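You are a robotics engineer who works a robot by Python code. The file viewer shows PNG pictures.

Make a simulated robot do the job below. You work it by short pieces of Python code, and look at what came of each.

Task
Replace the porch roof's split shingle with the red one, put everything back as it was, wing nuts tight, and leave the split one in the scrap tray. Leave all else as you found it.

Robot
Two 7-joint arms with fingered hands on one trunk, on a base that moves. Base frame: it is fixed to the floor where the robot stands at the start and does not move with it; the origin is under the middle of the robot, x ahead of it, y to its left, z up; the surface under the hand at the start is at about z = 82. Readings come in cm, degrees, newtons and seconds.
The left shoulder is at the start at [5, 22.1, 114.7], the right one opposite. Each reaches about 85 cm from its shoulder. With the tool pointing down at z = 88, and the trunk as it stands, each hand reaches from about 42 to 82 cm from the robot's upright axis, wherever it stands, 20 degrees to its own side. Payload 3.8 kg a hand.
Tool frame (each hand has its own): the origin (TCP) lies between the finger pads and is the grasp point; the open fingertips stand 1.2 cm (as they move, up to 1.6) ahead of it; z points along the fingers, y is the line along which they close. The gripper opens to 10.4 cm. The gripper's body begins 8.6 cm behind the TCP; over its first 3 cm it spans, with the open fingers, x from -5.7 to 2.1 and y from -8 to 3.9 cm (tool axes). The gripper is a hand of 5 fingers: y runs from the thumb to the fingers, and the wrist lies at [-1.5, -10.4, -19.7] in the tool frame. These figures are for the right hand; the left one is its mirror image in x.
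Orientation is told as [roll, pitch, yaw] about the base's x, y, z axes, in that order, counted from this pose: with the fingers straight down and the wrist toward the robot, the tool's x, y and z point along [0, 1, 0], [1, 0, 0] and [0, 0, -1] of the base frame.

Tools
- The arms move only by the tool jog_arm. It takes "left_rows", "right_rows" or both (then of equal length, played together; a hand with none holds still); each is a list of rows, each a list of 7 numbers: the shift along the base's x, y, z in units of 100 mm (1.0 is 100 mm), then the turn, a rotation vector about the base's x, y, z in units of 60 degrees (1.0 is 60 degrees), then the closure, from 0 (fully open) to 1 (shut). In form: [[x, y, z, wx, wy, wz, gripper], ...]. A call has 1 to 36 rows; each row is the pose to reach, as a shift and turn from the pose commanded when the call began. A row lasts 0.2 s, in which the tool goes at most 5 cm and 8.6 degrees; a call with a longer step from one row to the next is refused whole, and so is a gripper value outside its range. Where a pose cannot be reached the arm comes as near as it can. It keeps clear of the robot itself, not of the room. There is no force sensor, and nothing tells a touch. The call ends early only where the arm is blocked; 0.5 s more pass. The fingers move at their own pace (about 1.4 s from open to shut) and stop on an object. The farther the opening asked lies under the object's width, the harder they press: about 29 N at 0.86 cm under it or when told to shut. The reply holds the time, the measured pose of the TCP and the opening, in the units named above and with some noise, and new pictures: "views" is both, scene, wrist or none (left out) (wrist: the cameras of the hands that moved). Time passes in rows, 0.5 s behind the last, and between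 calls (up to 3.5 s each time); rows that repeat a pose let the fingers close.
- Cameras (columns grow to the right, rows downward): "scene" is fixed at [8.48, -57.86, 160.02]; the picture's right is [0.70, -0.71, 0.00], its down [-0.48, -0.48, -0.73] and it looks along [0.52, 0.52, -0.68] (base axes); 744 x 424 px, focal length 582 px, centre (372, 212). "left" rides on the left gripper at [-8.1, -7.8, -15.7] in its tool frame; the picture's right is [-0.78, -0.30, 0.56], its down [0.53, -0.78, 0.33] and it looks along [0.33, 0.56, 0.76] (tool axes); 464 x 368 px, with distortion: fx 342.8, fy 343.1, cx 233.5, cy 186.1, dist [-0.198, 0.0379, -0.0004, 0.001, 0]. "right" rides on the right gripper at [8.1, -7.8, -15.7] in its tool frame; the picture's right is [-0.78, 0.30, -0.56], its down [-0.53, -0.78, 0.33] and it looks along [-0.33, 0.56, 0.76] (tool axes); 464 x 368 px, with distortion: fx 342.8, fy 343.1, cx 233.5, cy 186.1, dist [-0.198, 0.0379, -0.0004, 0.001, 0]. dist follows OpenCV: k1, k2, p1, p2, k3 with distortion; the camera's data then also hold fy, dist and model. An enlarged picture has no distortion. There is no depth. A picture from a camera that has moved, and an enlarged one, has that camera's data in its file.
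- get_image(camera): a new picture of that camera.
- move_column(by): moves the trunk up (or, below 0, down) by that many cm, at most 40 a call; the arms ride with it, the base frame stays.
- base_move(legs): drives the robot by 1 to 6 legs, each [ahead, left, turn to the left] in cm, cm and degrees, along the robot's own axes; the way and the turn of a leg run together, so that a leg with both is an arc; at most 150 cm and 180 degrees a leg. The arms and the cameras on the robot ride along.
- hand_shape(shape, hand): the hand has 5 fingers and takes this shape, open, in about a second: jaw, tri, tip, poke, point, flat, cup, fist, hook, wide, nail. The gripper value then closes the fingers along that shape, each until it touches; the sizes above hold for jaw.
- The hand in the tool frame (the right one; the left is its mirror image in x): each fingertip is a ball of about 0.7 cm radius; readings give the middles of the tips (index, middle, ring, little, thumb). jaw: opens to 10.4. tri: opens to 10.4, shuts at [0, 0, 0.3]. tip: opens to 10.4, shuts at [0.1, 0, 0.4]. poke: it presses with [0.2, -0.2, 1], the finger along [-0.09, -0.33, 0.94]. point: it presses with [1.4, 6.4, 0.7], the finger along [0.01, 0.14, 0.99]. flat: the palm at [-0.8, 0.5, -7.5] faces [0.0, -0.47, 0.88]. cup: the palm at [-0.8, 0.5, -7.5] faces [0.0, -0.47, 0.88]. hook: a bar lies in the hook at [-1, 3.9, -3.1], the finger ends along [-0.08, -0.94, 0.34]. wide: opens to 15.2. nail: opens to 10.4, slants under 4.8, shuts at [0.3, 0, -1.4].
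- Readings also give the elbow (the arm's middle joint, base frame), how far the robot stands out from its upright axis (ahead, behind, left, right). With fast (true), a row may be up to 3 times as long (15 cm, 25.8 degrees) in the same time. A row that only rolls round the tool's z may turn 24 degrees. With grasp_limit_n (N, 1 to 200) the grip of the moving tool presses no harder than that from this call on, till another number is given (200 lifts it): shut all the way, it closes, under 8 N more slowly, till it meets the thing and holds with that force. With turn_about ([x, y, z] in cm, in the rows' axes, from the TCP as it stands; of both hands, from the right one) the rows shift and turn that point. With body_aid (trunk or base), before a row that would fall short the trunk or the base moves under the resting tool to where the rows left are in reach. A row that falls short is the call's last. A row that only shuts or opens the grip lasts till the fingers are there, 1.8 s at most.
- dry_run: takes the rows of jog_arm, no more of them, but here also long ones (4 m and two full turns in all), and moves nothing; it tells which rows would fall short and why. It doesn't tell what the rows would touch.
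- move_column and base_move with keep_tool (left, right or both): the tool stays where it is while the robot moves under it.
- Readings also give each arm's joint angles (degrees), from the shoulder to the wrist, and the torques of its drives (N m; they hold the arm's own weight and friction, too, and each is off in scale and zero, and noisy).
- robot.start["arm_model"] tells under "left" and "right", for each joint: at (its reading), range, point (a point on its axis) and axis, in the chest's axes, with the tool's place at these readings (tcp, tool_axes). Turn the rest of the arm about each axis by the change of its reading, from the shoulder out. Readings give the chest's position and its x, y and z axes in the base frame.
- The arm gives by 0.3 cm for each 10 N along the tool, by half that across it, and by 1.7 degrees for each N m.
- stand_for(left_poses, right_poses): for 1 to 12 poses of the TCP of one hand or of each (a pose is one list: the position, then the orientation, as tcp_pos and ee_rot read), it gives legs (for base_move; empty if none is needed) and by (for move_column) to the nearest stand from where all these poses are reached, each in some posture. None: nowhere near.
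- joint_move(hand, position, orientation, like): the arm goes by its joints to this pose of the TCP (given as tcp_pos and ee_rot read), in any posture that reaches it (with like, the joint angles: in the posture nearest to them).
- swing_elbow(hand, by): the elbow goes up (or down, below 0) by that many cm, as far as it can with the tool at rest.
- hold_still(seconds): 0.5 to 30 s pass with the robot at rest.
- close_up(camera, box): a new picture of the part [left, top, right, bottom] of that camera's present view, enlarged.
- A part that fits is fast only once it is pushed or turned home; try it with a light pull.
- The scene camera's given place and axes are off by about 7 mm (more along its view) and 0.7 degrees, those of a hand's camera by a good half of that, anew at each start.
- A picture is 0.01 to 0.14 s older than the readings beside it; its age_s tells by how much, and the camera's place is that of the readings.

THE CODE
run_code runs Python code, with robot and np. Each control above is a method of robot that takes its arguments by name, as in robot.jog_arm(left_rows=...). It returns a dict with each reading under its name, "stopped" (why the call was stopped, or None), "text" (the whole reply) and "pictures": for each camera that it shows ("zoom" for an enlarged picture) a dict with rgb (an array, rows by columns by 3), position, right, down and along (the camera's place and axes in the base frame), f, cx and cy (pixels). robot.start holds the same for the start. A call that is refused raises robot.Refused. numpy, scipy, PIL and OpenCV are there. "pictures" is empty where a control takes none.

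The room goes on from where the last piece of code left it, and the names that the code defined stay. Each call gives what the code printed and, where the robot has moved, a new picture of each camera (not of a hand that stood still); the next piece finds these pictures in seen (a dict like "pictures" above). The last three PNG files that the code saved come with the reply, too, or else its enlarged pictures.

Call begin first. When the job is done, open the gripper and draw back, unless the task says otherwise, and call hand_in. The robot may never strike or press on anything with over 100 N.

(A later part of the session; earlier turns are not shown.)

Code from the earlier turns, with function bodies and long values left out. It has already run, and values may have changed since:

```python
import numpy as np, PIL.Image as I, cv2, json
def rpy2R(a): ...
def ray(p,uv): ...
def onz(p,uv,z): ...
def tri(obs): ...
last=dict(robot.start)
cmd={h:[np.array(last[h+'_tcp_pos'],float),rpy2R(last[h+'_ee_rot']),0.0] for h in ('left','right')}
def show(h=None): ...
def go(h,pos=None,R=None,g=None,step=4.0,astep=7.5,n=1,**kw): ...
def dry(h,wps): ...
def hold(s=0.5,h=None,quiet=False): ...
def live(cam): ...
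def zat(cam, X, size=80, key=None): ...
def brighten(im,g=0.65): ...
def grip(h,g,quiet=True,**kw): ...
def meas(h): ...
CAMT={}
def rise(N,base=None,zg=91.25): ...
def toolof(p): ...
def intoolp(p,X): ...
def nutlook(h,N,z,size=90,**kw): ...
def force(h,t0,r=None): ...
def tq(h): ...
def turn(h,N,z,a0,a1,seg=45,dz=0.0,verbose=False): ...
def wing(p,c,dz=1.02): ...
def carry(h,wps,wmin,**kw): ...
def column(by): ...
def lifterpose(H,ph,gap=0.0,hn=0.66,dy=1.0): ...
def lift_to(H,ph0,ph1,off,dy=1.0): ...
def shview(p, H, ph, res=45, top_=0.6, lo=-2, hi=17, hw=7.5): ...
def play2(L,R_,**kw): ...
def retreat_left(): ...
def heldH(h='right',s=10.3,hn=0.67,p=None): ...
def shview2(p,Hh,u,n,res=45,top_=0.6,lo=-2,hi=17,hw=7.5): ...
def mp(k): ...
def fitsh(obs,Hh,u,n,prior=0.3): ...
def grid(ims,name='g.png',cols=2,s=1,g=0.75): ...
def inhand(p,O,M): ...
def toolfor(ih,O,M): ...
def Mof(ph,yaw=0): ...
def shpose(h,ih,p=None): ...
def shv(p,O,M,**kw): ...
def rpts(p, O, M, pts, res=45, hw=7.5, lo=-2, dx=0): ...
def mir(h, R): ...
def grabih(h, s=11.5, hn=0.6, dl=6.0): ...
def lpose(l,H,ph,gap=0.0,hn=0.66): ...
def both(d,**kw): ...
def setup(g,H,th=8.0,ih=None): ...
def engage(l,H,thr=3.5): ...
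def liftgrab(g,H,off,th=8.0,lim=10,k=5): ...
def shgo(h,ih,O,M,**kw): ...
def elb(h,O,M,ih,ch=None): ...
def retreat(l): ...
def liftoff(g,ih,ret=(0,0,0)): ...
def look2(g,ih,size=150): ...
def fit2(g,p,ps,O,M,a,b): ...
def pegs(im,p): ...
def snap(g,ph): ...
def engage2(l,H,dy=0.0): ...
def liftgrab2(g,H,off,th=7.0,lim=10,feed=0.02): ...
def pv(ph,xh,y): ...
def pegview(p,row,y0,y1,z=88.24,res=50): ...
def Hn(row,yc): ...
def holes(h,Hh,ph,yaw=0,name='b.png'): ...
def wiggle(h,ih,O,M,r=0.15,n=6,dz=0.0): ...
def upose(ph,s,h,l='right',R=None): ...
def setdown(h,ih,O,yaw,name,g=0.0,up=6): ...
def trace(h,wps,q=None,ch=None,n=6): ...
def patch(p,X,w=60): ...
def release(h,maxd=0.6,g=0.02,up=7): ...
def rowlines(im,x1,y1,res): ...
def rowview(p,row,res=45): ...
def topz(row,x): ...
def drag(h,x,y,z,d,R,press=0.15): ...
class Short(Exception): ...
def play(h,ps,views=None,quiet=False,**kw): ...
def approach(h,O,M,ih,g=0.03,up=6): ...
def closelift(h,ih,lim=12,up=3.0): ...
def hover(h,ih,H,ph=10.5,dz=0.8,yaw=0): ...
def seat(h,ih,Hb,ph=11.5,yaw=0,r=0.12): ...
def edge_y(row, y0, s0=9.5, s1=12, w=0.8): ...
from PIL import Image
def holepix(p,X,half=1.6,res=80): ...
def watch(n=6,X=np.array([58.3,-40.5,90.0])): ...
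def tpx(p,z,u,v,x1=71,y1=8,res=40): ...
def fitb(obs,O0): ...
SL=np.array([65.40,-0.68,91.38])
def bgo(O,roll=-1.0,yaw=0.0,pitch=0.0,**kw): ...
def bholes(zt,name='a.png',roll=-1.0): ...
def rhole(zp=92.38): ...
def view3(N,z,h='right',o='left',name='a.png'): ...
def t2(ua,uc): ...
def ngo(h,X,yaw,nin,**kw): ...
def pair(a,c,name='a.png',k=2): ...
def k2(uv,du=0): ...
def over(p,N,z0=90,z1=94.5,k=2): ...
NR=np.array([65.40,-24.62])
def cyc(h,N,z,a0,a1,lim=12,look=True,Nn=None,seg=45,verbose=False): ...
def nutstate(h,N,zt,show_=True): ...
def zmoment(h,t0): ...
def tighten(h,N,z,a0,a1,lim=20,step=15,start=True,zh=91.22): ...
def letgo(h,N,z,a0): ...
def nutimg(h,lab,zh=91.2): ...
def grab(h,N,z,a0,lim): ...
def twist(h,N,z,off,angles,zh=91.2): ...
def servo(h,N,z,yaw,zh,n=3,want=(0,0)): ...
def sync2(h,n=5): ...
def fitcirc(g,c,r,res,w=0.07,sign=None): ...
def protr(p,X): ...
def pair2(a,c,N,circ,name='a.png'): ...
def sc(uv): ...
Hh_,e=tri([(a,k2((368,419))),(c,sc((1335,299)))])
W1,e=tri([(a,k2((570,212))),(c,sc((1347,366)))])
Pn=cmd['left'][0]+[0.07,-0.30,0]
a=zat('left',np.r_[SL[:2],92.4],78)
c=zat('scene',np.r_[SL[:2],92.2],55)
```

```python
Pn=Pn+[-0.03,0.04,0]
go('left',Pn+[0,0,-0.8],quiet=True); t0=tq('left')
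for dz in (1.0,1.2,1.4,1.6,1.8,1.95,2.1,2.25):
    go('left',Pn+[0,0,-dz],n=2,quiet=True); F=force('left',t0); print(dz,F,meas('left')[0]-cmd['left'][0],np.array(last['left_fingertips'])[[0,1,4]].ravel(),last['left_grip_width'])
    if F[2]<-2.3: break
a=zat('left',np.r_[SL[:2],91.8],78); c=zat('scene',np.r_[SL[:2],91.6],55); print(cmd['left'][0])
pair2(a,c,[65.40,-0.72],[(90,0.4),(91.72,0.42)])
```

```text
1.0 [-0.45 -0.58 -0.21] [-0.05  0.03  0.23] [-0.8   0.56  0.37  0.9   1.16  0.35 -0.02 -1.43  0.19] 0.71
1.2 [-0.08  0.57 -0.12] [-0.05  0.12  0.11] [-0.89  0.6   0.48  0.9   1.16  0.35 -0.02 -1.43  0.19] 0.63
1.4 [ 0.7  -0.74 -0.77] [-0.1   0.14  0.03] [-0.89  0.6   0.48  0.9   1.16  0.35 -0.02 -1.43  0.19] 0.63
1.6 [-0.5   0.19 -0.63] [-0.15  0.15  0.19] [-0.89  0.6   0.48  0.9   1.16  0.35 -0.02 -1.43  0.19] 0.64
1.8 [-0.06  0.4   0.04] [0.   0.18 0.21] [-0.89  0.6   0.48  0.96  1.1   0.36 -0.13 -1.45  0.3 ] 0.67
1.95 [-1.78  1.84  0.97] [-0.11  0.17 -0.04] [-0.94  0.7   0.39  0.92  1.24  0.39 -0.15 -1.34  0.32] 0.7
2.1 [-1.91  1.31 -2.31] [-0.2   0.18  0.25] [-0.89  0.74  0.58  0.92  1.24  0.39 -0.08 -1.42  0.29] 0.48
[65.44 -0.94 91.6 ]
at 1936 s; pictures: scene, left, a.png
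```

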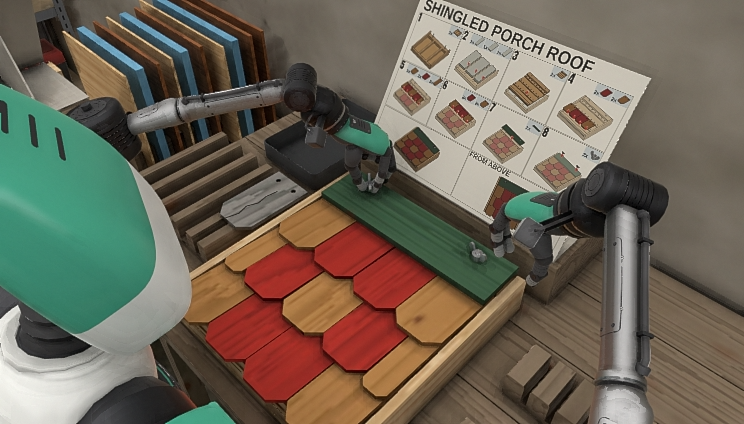

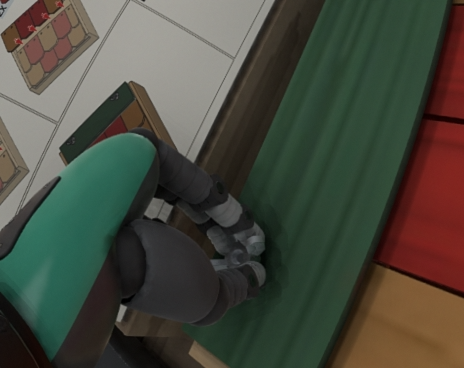

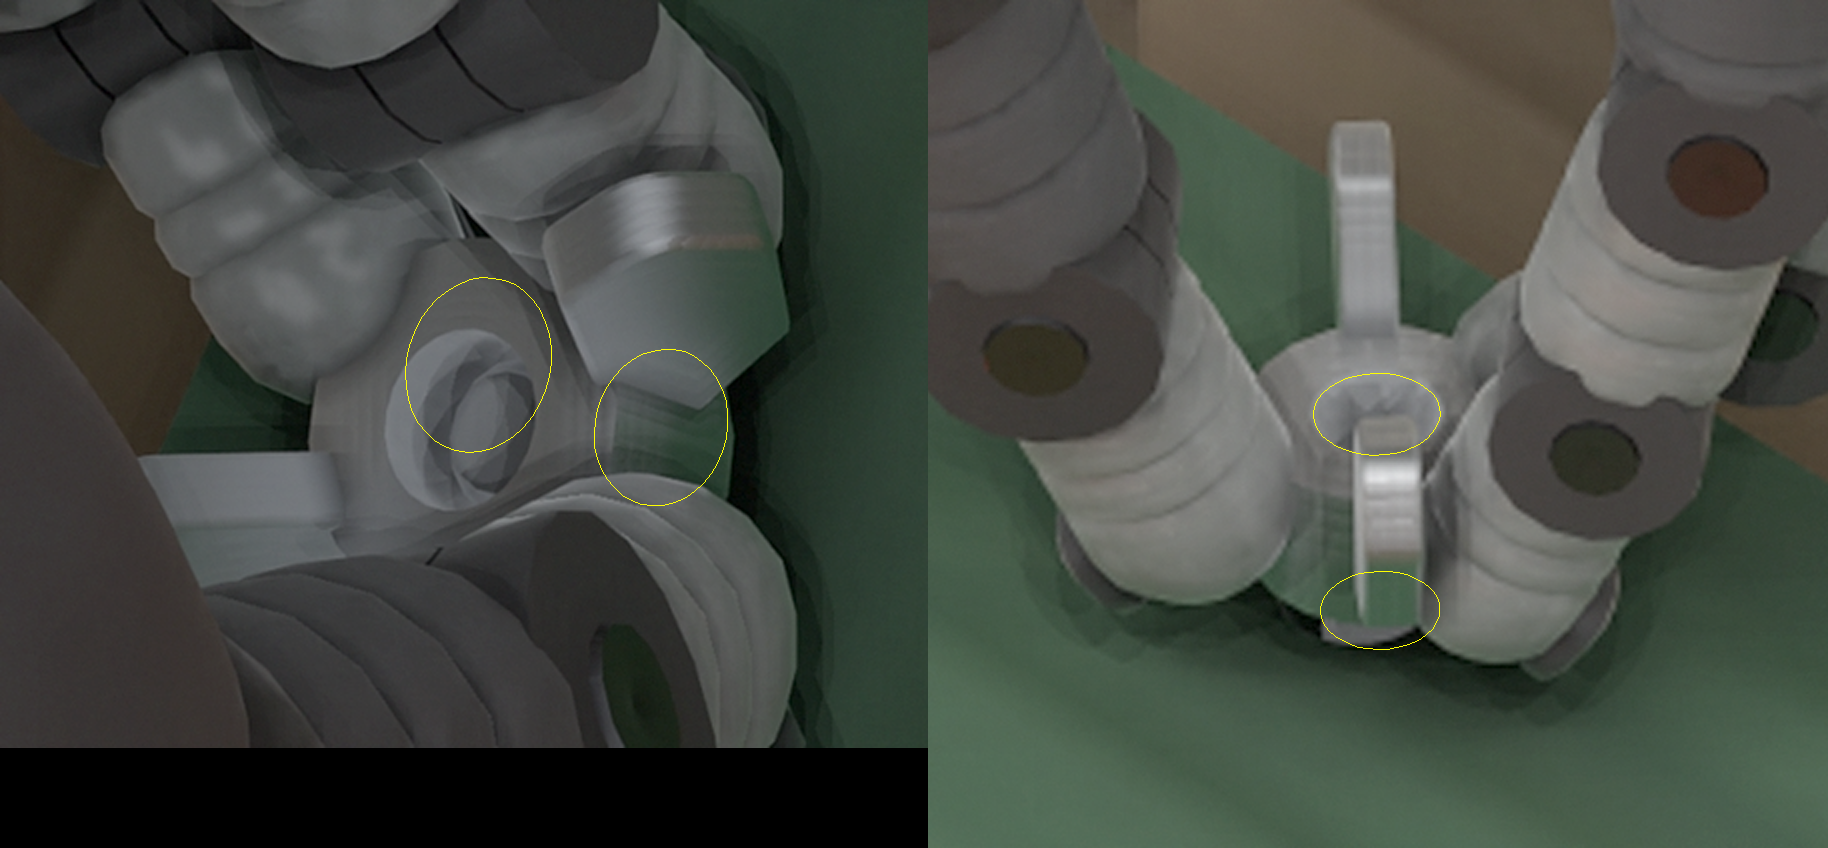

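```python
ninL=intoolp(a,onz(a,k2((460,420)),91.72)); print(ninL)
go('left',cmd['left'][0]+[0,0,0.08],quiet=True)
X=cmd['left'][0]+cmd['left'][1]@ninL; print(X)
grip('left',1.0,grasp_limit_n=8)
for yaw in (-55,-72,-90):
    ngo('left',X,yaw,ninL,astep=5); T=np.array(last['left_fingertips'])[[0,1,4]]; e=meas('left')[0]-cmd['left'][0]
    print(yaw,e,T.ravel(),last['left_grip_width'])
    if abs(T[2,0])>0.45 or np.linalg.norm(e)>0.6 or last['left_grip_width']<0.3: print('halt'); break
im0=nutimg('left',yaw,91.7)
grip('left',0.55); hold(0.6,quiet=True)
NL=np.array([65.40,-0.72])
go('left',np.r_[NL,94.5],step=1.0,quiet=True); hold(0.5,quiet=True)
p,d,im=nutlook('left',NL,91.7); cc=toolof(p)[0]+d; aw,im2=wing(p,cc); print('wing',aw)
Xr,s,im3,im4=rise(NL,zg=91.7); print(Xr,s)
grid([im0,brighten(im2,0.7),im3],'a.png',cols=3)
```

```text
[ 0.26 -0.11  0.16]
[65.52 -0.68 91.52]
-55 [-0.13  0.06  0.16] [-0.89  0.74  0.58  0.75  1.26  0.38 -0.02 -1.32  0.27] 0.58
-72 [-0.14  0.05  0.17] [-0.96  0.65  0.44  0.8   1.09  0.39 -0.07 -1.42  0.31] 0.59
-90 [-0.1   0.21  0.14] [-0.96  0.65  0.44  0.8   1.09  0.39 -0.07 -1.42  0.31] 0.59
hub [65.4  -0.46 91.7 ] score 20.2 in tool [0.19 0.04 2.94] hub-tcp [ 0.2  -0.05 -2.94]
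wing 88.0
[65.4  -0.72 91.74] 13.174010562827855
at 1944 s; pictures: scene, left, a.png
```

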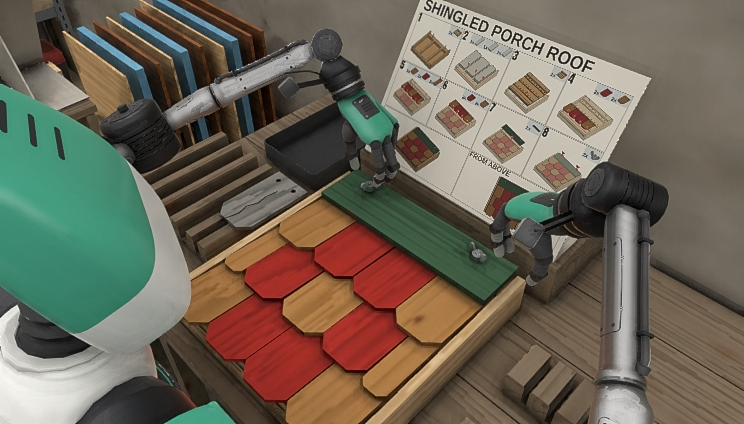

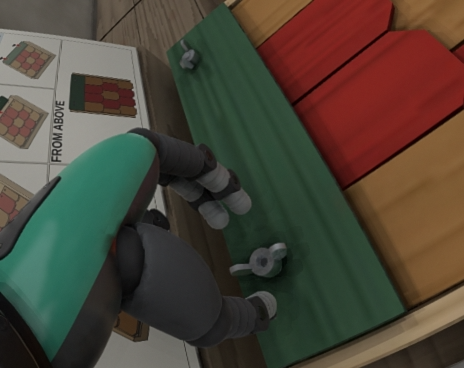

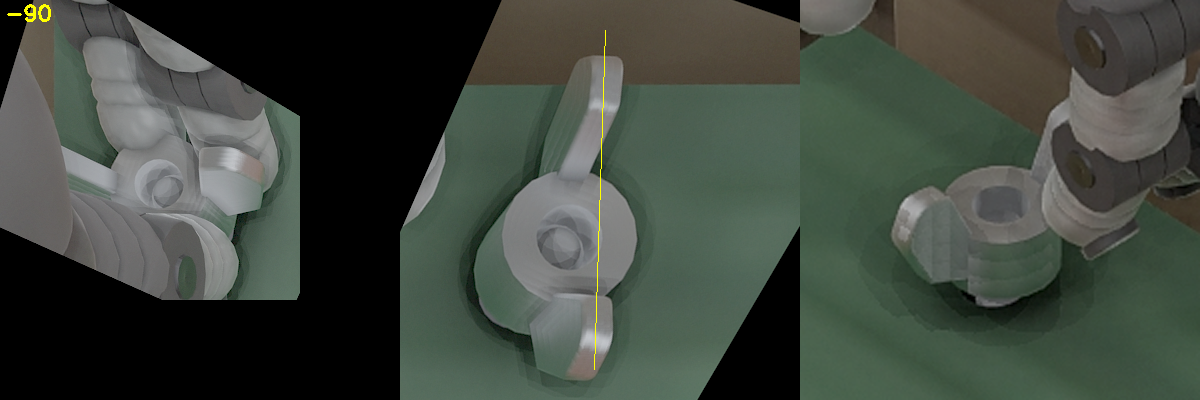

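```python
print(dry('left',[(np.r_[NL,94.5],[0,0,0]),(np.r_[NL,94.5],[0,0,86]),(np.r_[NL,91.7],[0,0,86]),(np.r_[NL,91.7],[0,0,0]),(np.r_[NL,91.7],[0,0,-92])]))
go('left',np.r_[NL,94.5],[0,0,0],quiet=True,astep=12); go('left',np.r_[NL,94.5],[0,0,86],quiet=True,astep=12); show('left'); print(last['left_elbow'])
Pc,im=servo('left',NL,92.6,86,91.72); print(Pc)
Image.fromarray(brighten(im,0.7)).save('a.png')
```

```text
every row is in reach
left fingertips at the last pose, as now bent (base frame): [[64.3, -3.6, 91.4], [66.1, -3.7, 91.4], [67.8, 0.1, 97.3], [68.9, 0.1, 98.0], [65.4, 2.7, 91.5]]
left pos [65.26, -0.59, 94.53] rot [0.3, 0.1, 86.1] w 4.64 q [118.4, 10.3, -101.9, 60.3, 79.3, -114.7, 128.3] err [-0.14  0.13  0.03] t 1948.1
[39.24, 11.71, 113.85]
hub [65.5  -0.67 91.72] score 21.1 in tool [-0.21 -0.1   1.14] hub-tcp [ 0.2  -0.11 -1.14]
   err [-0.14  0.16  0.1 ]
hub [65.57 -0.63 91.72] score 21.2 in tool [0.02 0.   1.09] hub-tcp [-0.02  0.01 -1.09]
   err [-0.07  0.12  0.25]
[65.56 -0.81 92.6 ]
at 1951 s; pictures: scene, left, a.png
```

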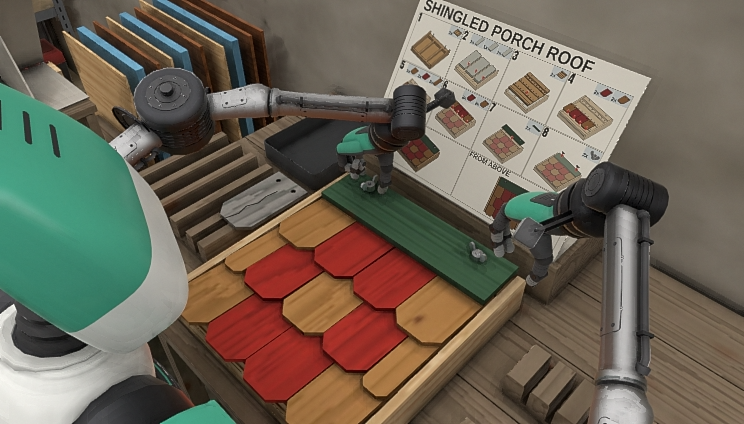

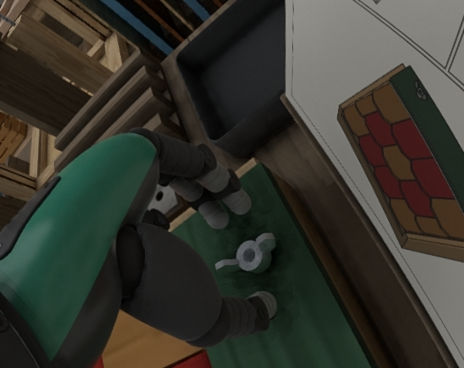

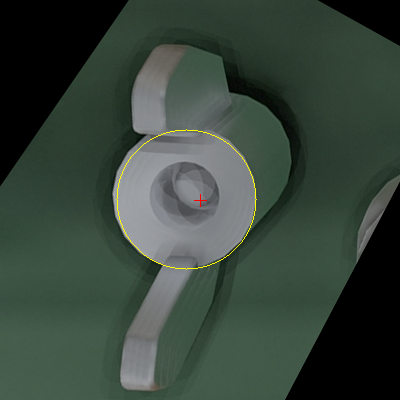

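```python
NLc=np.array([65.53,-0.78])
go('left',np.r_[NLc,91.7],step=0.5,quiet=True); grip('left',1.0,grasp_limit_n=8); hold(0.6,quiet=True); hold(0.6,quiet=True)
a_end=twist('left',NLc,91.58,[0,0],[86,66,46,26,6,-14,-34,-54,-74,-92],zh=91.7)
```

```text
86 yaw err 0.0 e [0.   0.2  0.18] [-0.88  1.11  0.4   0.87  1.15  0.42 -0.06 -1.42  0.38] 0.9 tq [-0.07 -0.66 -0.3 ]
66 yaw err -0.2 e [-0.11  0.26  0.08] [-0.88  1.11  0.4   0.92  1.    0.31 -0.25 -1.32  0.34] 0.97 tq [-0.6   0.   -0.17]
46 yaw err 0.0 e [-0.12  0.23  0.12] [-0.88  1.11  0.4   0.94  1.04  0.37 -0.11 -1.3   0.27] 0.8 tq [-0.28  0.23 -0.28]
26 yaw err 0.0 e [0.04 0.01 0.27] [-0.97  1.04  0.38  0.93  1.09  0.39  0.01 -1.31  0.26] 0.71 tq [-0.29  0.46 -0.14]
6 yaw err -0.2 e [-0.02  0.19  0.2 ] [-0.88  0.94  0.38  0.86  1.    0.27 -0.01 -1.43  0.31] 0.91 tq [-0.45  0.3  -0.28]
-14 yaw err 0.0 e [-0.07  0.2   0.16] [-0.8   1.02  0.42  0.85  1.15  0.33  0.04 -1.29  0.26] 0.96 tq [ 0.16  0.59 -0.25]
-34 yaw err 0.2 e [0.   0.2  0.21] [-0.95  0.96  0.4   0.84  1.    0.43  0.09 -1.4   0.3 ] 0.82 tq [ 0.21  0.72 -0.1 ]
-54 yaw err -0.1 e [-0.04  0.2   0.17] [-0.89  0.9   0.36  0.84  1.    0.43  0.09 -1.4   0.3 ] 0.88 tq [ 0.91  0.43 -0.15]
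-74 yaw err -0.1 e [-0.07  0.2   0.19] [-0.89  0.9   0.36  0.84  1.    0.43  0.09 -1.4   0.3 ] 0.88 tq [ 1.43 -0.28 -0.06]
-92 yaw err 0.1 e [-0.03  0.2   0.19] [-0.89  0.9   0.36  0.84  1.    0.43  0.09 -1.4   0.3 ] 0.8 tq [ 1.3  -0.28 -0.05]
at 1967 s; pictures: scene, left, a.png
```

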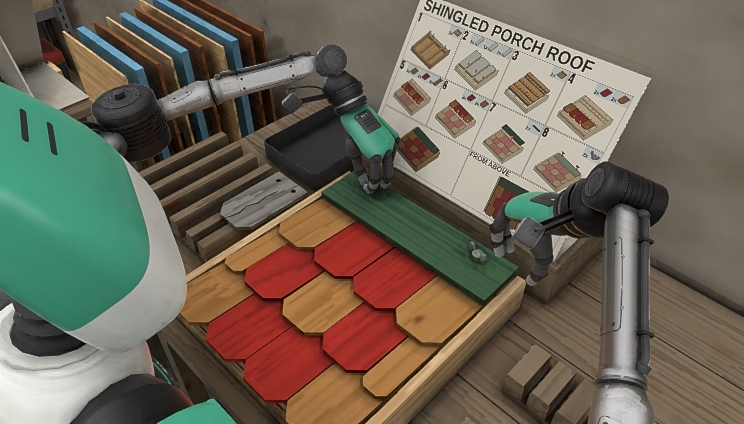

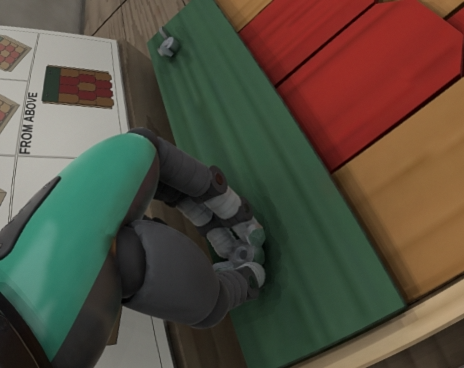

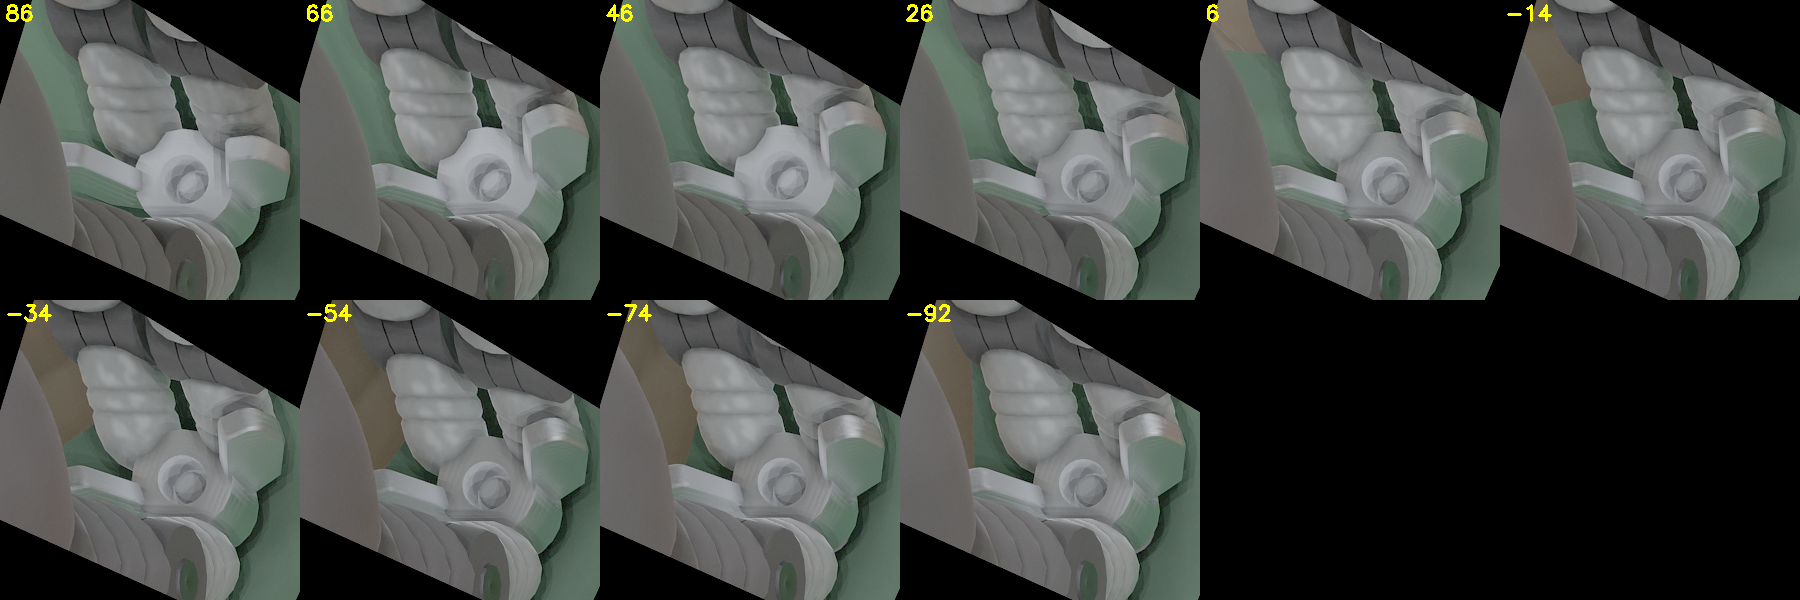

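```python
def back(h,N,z,a0,a1):
    grip(h,0.55); hold(0.6,quiet=True)
    if last[h+'_grip_width']<4: hold(0.6,quiet=True)
    go(h,np.r_[N,z+2.5],[0,0,a1],step=1.0,quiet=True); go(h,np.r_[N,z+2.5],[0,0,(a0+a1)/2],astep=15,quiet=True); go(h,np.r_[N,z+2.5],[0,0,a0],astep=15,quiet=True)
def cycL(z,lim=12):
    grab('left',NLc,z,86,lim)
    if not turn('left',NLc,z,86,-92,seg=45,dz=-0.06): return False
    back('left',NLc,z,86,-92); return True
back('left',NLc,91.58,86,-92); aw,zt=nutstate('left',NL,91.68)
for i in range(2):
    if not cycL(zt-0.03): break
    aw,z_=nutstate('left',NL,zt-0.06)
    if abs(z_-(zt-0.063))>0.05: print('odd'); zt=z_; break
    zt=z_
```

```text
hub [65.6  -0.73 91.68] score 21.8 in tool [-0.2  -0.1   2.59] hub-tcp [ 0.19 -0.13 -2.59]
wing -75.0 scene hub [65.39 -0.71 91.67] 17.4
grab [-0.91  0.88  0.47  0.93  0.82  0.33  0.09 -1.59  0.22] 0.68 [-0.17  0.29  0.08]
   worst [0.12 0.43 0.2 ] w 0.66
hub [65.58 -0.66 91.61] score 21.9 in tool [-0.18  0.06  2.57] hub-tcp [ 0.18  0.04 -2.57]
wing -74.0 scene hub [65.38 -0.7  91.62] 17.7
grab [-0.89  1.11  0.42  0.88  0.93  0.45  0.   -1.36  0.19] 1.12 [-0.11  0.25  0.14]
   worst [0.06 0.38 0.18] w 0.97
hub [65.6  -0.61 91.56] score 21.8 in tool [-0.17  0.18  2.67] hub-tcp [ 0.17  0.16 -2.67]
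wing -72.0 scene hub [65.41 -0.73 91.55] 18.1
at 2012 s; pictures: scene, left, a.png
```

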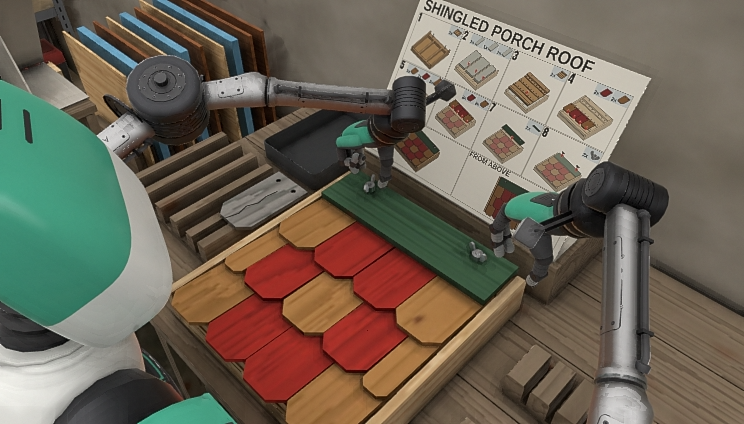

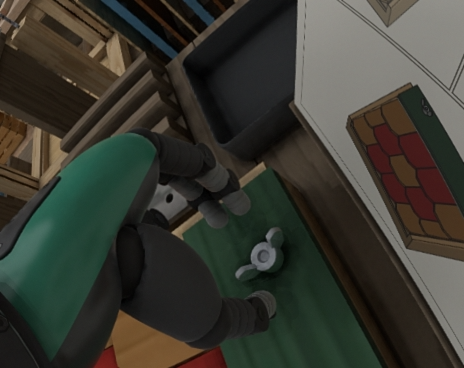

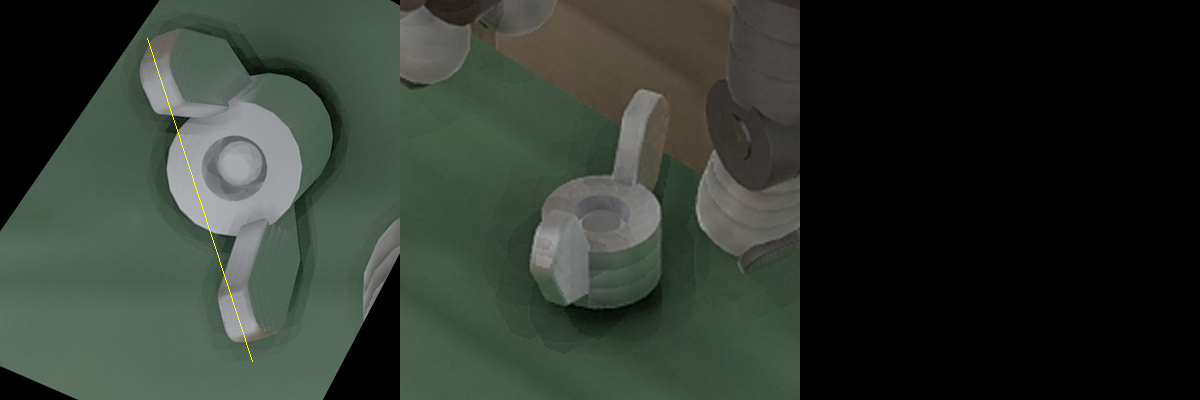

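```python
for i in range(4):
    if not cycL(zt-0.03): break
    aw,z_=nutstate('left',NL,zt-0.06)
    if abs(z_-(zt-0.063))>0.05 or abs(aw+72)>9: print('odd'); zt=z_; break
    zt=z_
```

```text
grab [-0.78  1.22  0.39  0.91  0.94  0.36  0.04 -1.22  0.3 ] 0.8 [-0.17  0.07  0.16]
   worst [0.11 0.36 0.34] w 0.88
hub [65.61 -0.68 91.49] score 21.9 in tool [-0.21  0.07  2.64] hub-tcp [ 0.21  0.05 -2.65]
wing -68.0 scene hub [65.38 -0.7  91.48] 18.8
grab [-0.91  1.26  0.39  0.92  1.05  0.28 -0.05 -1.3   0.41] 0.95 [-0.1   0.13 -0.03]
   worst [0.11 0.38 0.24] w 0.68
hub [65.58 -0.57 91.42] score 21.8 in tool [-0.12  0.07  2.73] hub-tcp [ 0.11  0.06 -2.73]
wing -70.0 scene hub [65.39 -0.71 91.43] 18.2
grab [-0.94  1.15  0.37  1.    0.88  0.35  0.04 -1.42  0.14] 0.93 [-0.09  0.2  -0.07]
   worst [0.09 0.26 0.27] w 0.85
hub [65.4  -0.66 91.37] score 21.9 in tool [-0.2   0.14  2.61] hub-tcp [ 0.19  0.12 -2.61]
wing -75.0 scene hub [65.39 -0.71 91.36] 17.5
grab [-0.85  1.05  0.46  0.88  0.99  0.24  0.   -1.3   0.26] 0.71 [-0.07  0.3   0.01]
   worst [0.   0.41 0.06] w 0.88
hub [65.41 -0.58 91.3 ] score 21.9 in tool [-0.15  0.09  2.64] hub-tcp [ 0.14  0.06 -2.64]
wing -74.0 scene hub [65.41 -0.73 91.3 ] 17.9
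at 2092 s; pictures: scene, left, a.png
```

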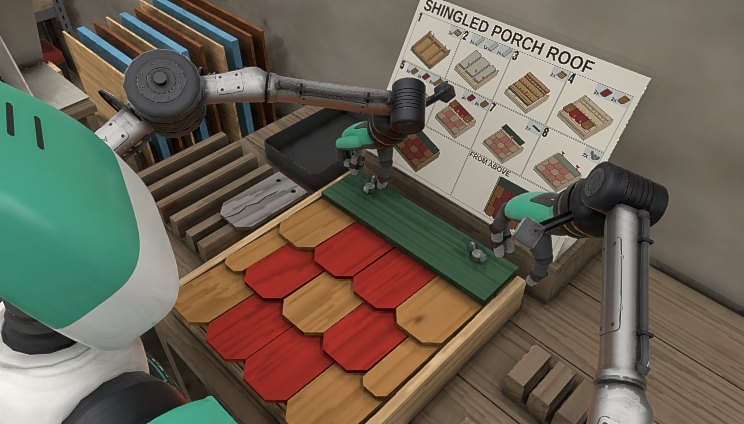

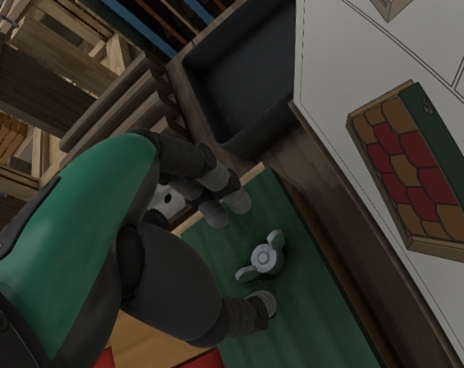

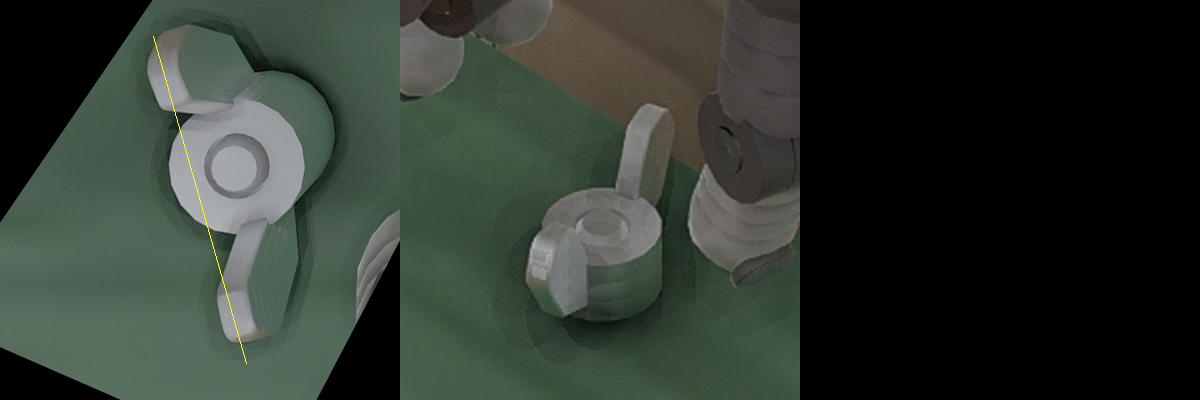

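```python
pn=zat('left',np.r_[NL,91.3],90); im1=protr(pn,np.r_[NL,91.3])
grab('left',NLc,91.3,86,14)
a_end=twist('left',NLc,91.28,[0,0],[86,66,46,26,6,-14,-34,-54,-74,-92],zh=91.25)
```

```text
hub [65.41 -0.57 91.3 ] r 0.891 stud r 0.298 protrusion 0.079 across 0.0
grab [-0.94  1.22  0.46  0.94  0.91  0.32  0.02 -1.2   0.34] 0.8 [-0.25  0.08  0.01]
86 yaw err -0.1 e [-0.26  0.08  0.02] [-0.88  1.16  0.43  0.94  0.91  0.32  0.02 -1.2   0.34] 0.84 tq [-0.48 -0.79 -0.25]
66 yaw err 0.0 e [-0.21  0.03  0.05] [-0.83  1.31  0.39  0.94  0.91  0.32 -0.12 -1.18  0.32] 0.74 tq [-0.72 -0.12 -0.27]
46 yaw err -0.1 e [-0.15  0.28  0.14] [-0.9   1.19  0.39  0.93  0.86  0.28 -0.12 -1.18  0.32] 0.66 tq [-0.9   0.52 -0.17]
26 yaw err -0.1 e [-0.2   0.22  0.12] [-0.9   1.19  0.39  1.02  0.96  0.39  0.01 -1.23  0.37] 0.59 tq [-0.7   0.35 -0.2 ]
6 yaw err 0.2 e [-0.09  0.32  0.03] [-0.79  1.15  0.39  1.02  0.96  0.39  0.1  -1.21  0.29] 0.83 tq [-0.17  1.24 -0.08]
-14 yaw err 0.0 e [-0.05  0.36  0.03] [-0.79  1.15  0.39  1.02  0.96  0.39  0.1  -1.21  0.29] 0.85 tq [ 0.14  1.11 -0.13]
-34 yaw err 0.1 e [-0.02  0.35  0.07] [-0.82  1.08  0.35  1.    0.87  0.28  0.02 -1.28  0.24] 0.78 tq [ 0.29  1.28 -0.09]
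-54 yaw err 0.0 e [0.02 0.38 0.08] [-0.82  1.08  0.35  1.    0.79  0.3  -0.1  -1.22  0.27] 0.72 tq [ 1.29  0.48 -0.07]
-74 yaw err 0.3 e [ 0.09  0.35 -0.03] [-0.85  1.18  0.41  0.98  0.91  0.29 -0.1  -1.22  0.27] 0.79 tq [ 1.56  0.16 -0.14]
-92 yaw err 0.3 e [0.22 0.29 0.11] [-0.85  1.18  0.41  0.9   0.86  0.34 -0.1  -1.22  0.27] 0.79 tq [ 1.81 -0.97 -0.02]
at 2108 s; pictures: scene, left, a.png
```

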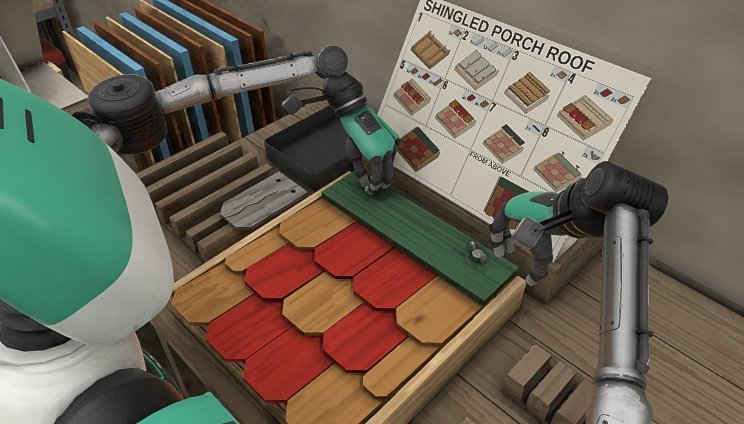

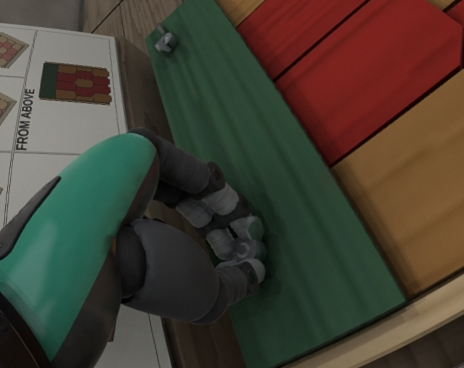

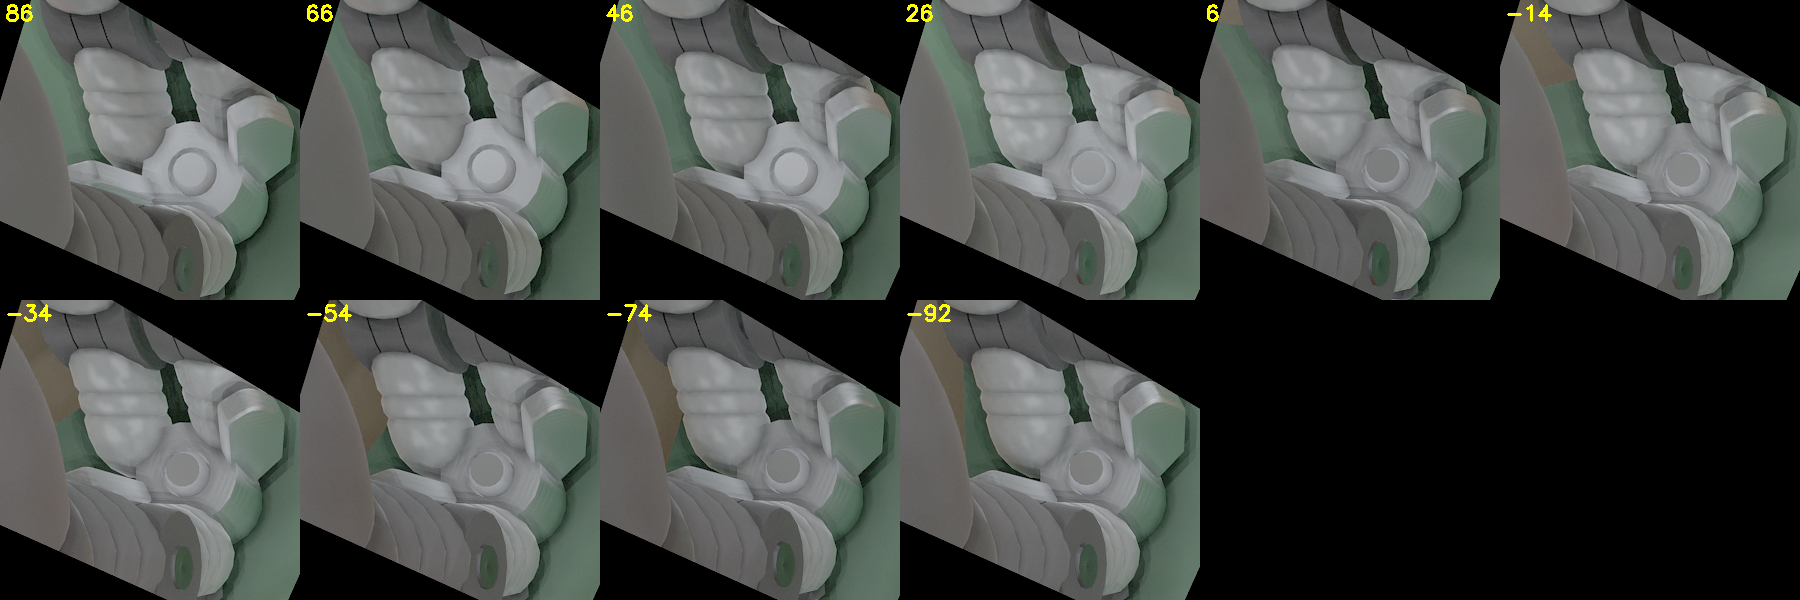

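```python
back('left',NLc,91.28,86,-92); aw,zt=nutstate('left',NL,91.24)
pn=zat('left',np.r_[NL,91.24],90); im1=protr(pn,np.r_[NL,91.24])
Xr,s,im3,im4=rise(NR,zg=91.2); print('right nut by scene',Xr,s)
grid([im1,im3],'b.png')
```

```text
hub [65.49 -0.61 91.24] score 21.7 in tool [-0.21  0.05  2.58] hub-tcp [ 0.19  0.03 -2.58]
wing -63.0 scene hub [65.39 -0.71 91.25] 20.2
hub [65.49 -0.61 91.24] r 0.891 stud r 0.3 protrusion 0.134 across 0.0
right nut by scene [ 65.42 -24.65  91.16] 18.31430852521893
at 2115 s; pictures: scene, left, a.png, b.png
```

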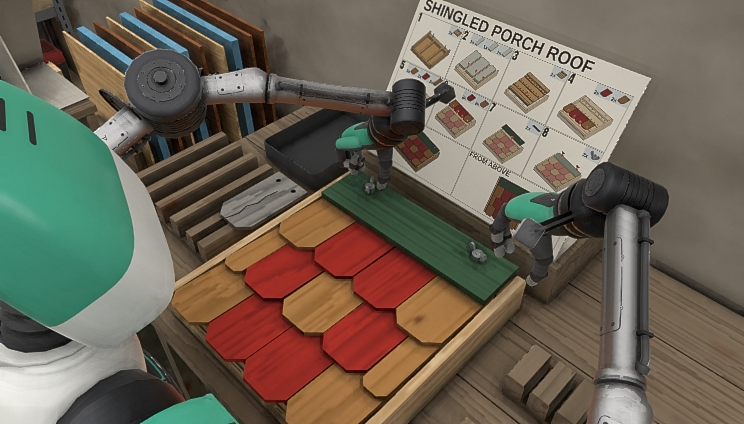

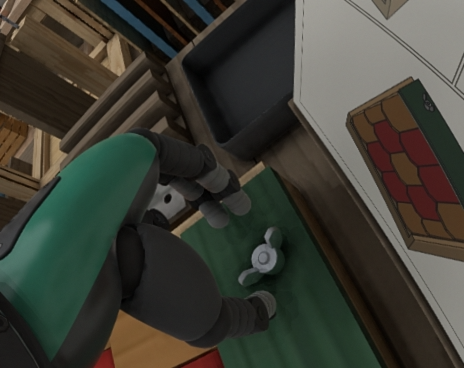

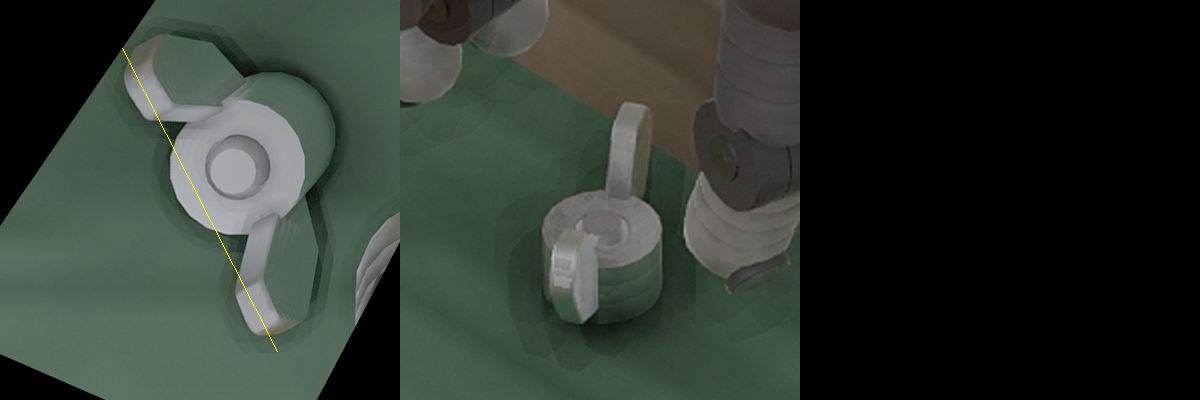

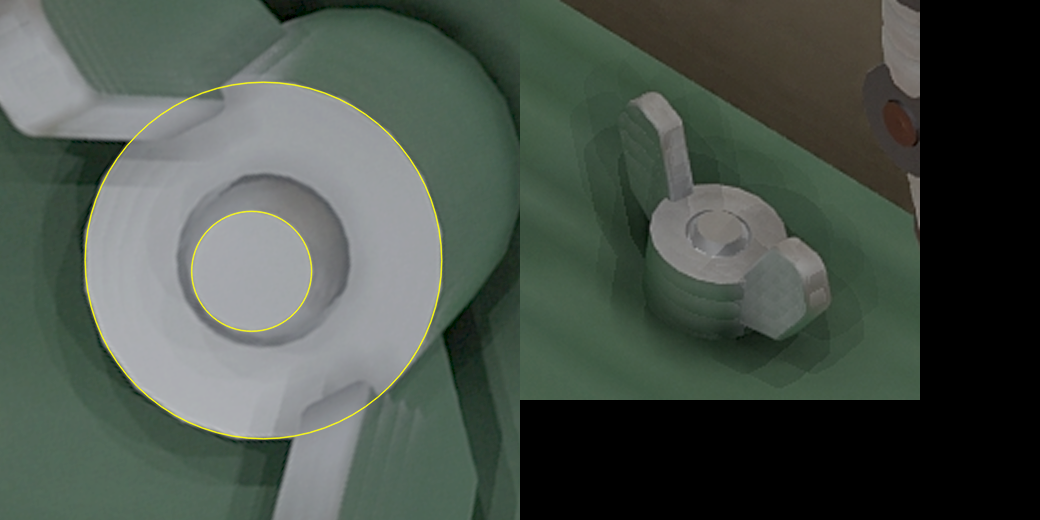

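```python
for y in (90,95,100,110): print(y,dry('left',[(np.r_[NLc,91.3],[0,0,y])])[:200])
print(dry('left',[(np.r_[NLc,94],[0,0,0]),(np.r_[NLc,94],[0,0,-70]),(np.r_[NLc,91.3],[0,0,-80]),(np.r_[NLc,91.3],[0,0,-95]),(np.r_[NLc,91.3],[0,0,-105]),(np.r_[NLc,91.3],[0,0,-115]),(np.r_[NLc,91.3],[0,0,-125]),(np.r_[NLc,91.3],[0,0,-135])])[:600])
```

```text
90 every row is in reach
left fingertips at the last pose, as now bent (base frame): [[66.3, 2.4, 90.9], [64.6, 2.5, 90.9], [62.9, -1.3, 96.8], [61.8, -1.4, 97.5], [65.4, -3.8, 91.0]]
95 every row is in reach
left fingertips at the last pose, as now bent (base frame): [[66.0, 2.5, 90.9], [64.3, 2.4, 90.9], [63.0, -1.5, 96.8], [61.9, -1.7, 97.5], [65.7, -3.8, 91.0]]
100 every row is in reach
left fingertips at the last pose, as now bent (base frame): [[65.8, 2.5, 90.9], [64.1, 2.3, 90.9], [63.1, -1.7, 96.8], [62.0, -2.0, 97.5], [66.0, -3.8, 91.0]]
110 every row is in reach
left fingertips at the last pose, as now bent (base frame): [[65.2, 2.5, 90.9], [63.6, 2.0, 90.9], [63.3, -2.1, 96.8], [62.3, -2.6, 97.5], [66.5, -3.6, 91.0]]
left hand would fall short: row 4, 5, 6, 7, 8 (row 4: joint 3, 6 at its end (1 is at the shoulder); short by 0.2 cm and 145.0 degrees; the last pose is in reach with the trunk moved by -5.0 cm; with body_aid the robot looks for a place from which the rows are in reach)
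left fingertips at the last pose, as now bent (base frame): [[62.6, -2.1, 90.9], [63.8, -3.4, 90.9], [67.6, -1.9, 96.8], [68.5, -2.6, 97.5], [67.7, 1.7, 91.0]]
at 2115 s; pictures: scene
```

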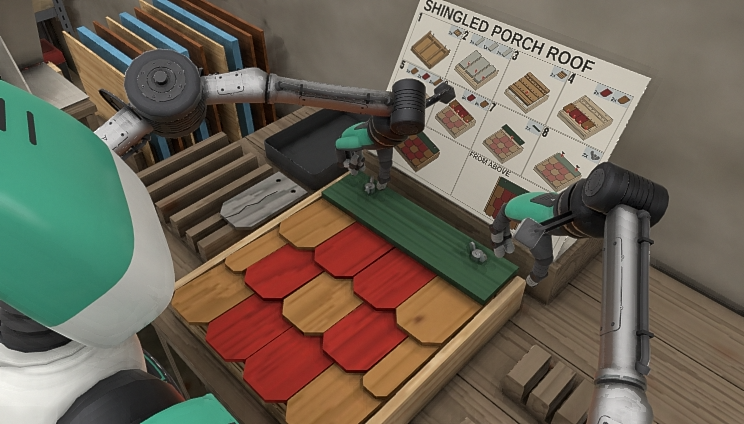

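```python
ps=live('scene'); B=onz(ps,(556,260),91.3); o,v=ray(ps,(652,78)); T_=o+v*(B[1]-o[1])/v[1]; print(B,T_)
R100=rpy2R([0,0,100]); cam=np.r_[NLc,91.3]+R100@CAMT['left'][0]; print('camera',cam,'sheet x at that height',B[0]+(T_[0]-B[0])*(cam[2]-2.5-B[2])/(T_[2]-B[2]))
```

```text
[ 72.59 -34.42  91.3 ] [ 88.2  -34.42 116.75]
camera [ 74.87  -6.84 107.21] sheet x at that height 80.81384396562282
at 2115 s; pictures: none, as the robot has not moved
```

```python
go('left',np.r_[NLc,92.6],[0,0,92],quiet=True)
Pc,im=servo('left',NLc,91.75,98,91.24); N3=Pc[:2]; e0=meas('left')[0]-Pc; print(Pc,e0)
go('left',np.r_[N3,91.27],quiet=True); grip('left',1.0,grasp_limit_n=20); hold(0.6,quiet=True); hold(0.6,quiet=True)
a_end=twist('left',N3,91.27,[0,0],[98,92,86,80,74,68,62,56],zh=91.24)
```

```text
hub [65.5  -0.78 91.24] score 21.9 in tool [-0.25 -0.12  0.43] hub-tcp [ 0.26 -0.09 -0.43]
   err [-0.23  0.14 -0.1 ]
hub [65.55 -0.65 91.24] score 21.8 in tool [-0.01  0.12  0.53] hub-tcp [-0.01  0.12 -0.53]
   err [-0.2   0.22 -0.19]
hub [65.61 -0.67 91.24] score 21.9 in tool [-0.07  0.02  0.39] hub-tcp [ 0.06  0.02 -0.39]
   err [-0.11  0.04 -0.01]
[65.73 -0.75 91.75] [-0.11  0.04 -0.01]
98 yaw err -0.3 e [-0.17  0.17 -0.06] [-0.81  1.03  0.46  0.81  1.1   0.38  0.02 -1.29  0.24] 0.78 tq [-0.14 -0.08 -0.14]
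92 yaw err 0.5 e [-0.29  0.23  0.  ] [-1.03  1.08  0.37  0.77  0.87  0.28 -0.07 -1.33  0.23] 0.74 tq [-0.67  0.25 -0.3 ]
86 yaw err 0.3 e [-0.32  0.23  0.  ] [-1.03  1.08  0.37  0.77  0.87  0.28 -0.07 -1.33  0.23] 0.8 tq [-0.39  0.32 -0.31]
80 yaw err 0.2 e [-0.41  0.17 -0.03] [-0.77  0.99  0.44  1.    0.87  0.38 -0.2  -1.31  0.2 ] 0.81 tq [-0.49  0.43 -0.23]
74 yaw err 0.4 e [-0.44  0.19 -0.02] [-0.77  1.09  0.34  1.    0.87  0.38 -0.06 -1.3   0.28] 0.79 tq [-0.48  0.58 -0.37]
68 yaw err 0.4 e [-0.44  0.31  0.11] [-0.99  1.    0.41  0.7   0.8   0.34 -0.06 -1.3   0.28] 0.72 tq [-0.64  1.01 -0.23]
HALT
at 2126 s; pictures: scene, left, a.png
```

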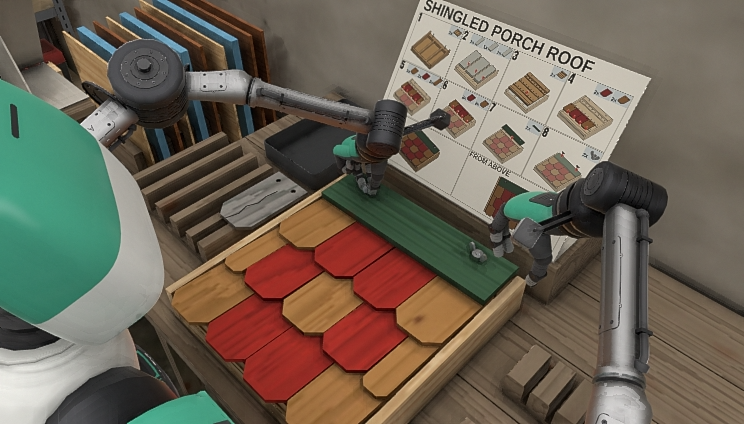

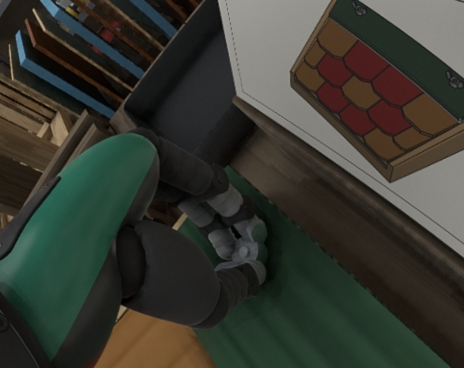

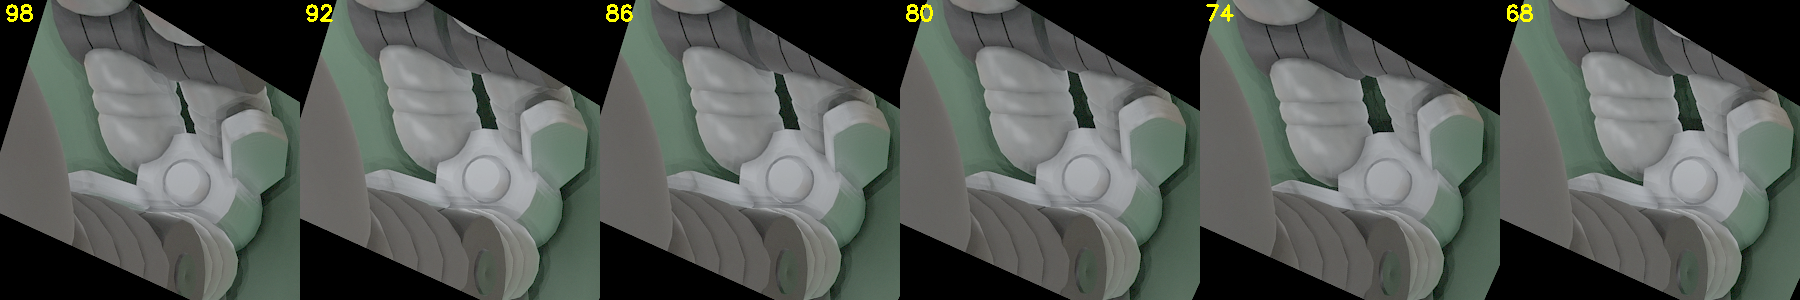

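```python
N3=N3+[-0.27,0.1]
a_end=twist('left',N3,91.27,[0,0],[68,60,52,44,36,28,20,12,4,-4],zh=91.22)
```

```text
68 yaw err 0.2 e [-0.18  0.2   0.11] [-1.09  1.    0.4   0.82  0.78  0.41 -0.06 -1.3   0.28] 0.66 tq [-0.11  0.24 -0.41]
60 yaw err 0.5 e [-0.19  0.21  0.11] [-0.99  1.01  0.43  0.87  0.76  0.31 -0.14 -1.22  0.17] 0.75 tq [ 0.15  0.04 -0.51]
52 yaw err 0.4 e [-0.22  0.26  0.11] [-0.89  1.11  0.42  0.85  0.69  0.36 -0.23 -1.34  0.16] 0.76 tq [ 0.06  0.18 -0.52]
44 yaw err 0.1 e [-0.17  0.15  0.1 ] [-0.72  1.23  0.32  0.85  0.69  0.36  0.17 -1.24  0.15] 0.75 tq [ 0.04  0.3  -0.19]
36 yaw err 0.4 e [-0.29  0.46  0.12] [-1.14  1.03  0.32  0.87  0.31  0.2   0.17 -1.08  0.09] 0.63 tq [ 0.56  0.47 -0.52]
HALT
at 2131 s; pictures: scene, left, a.png
```

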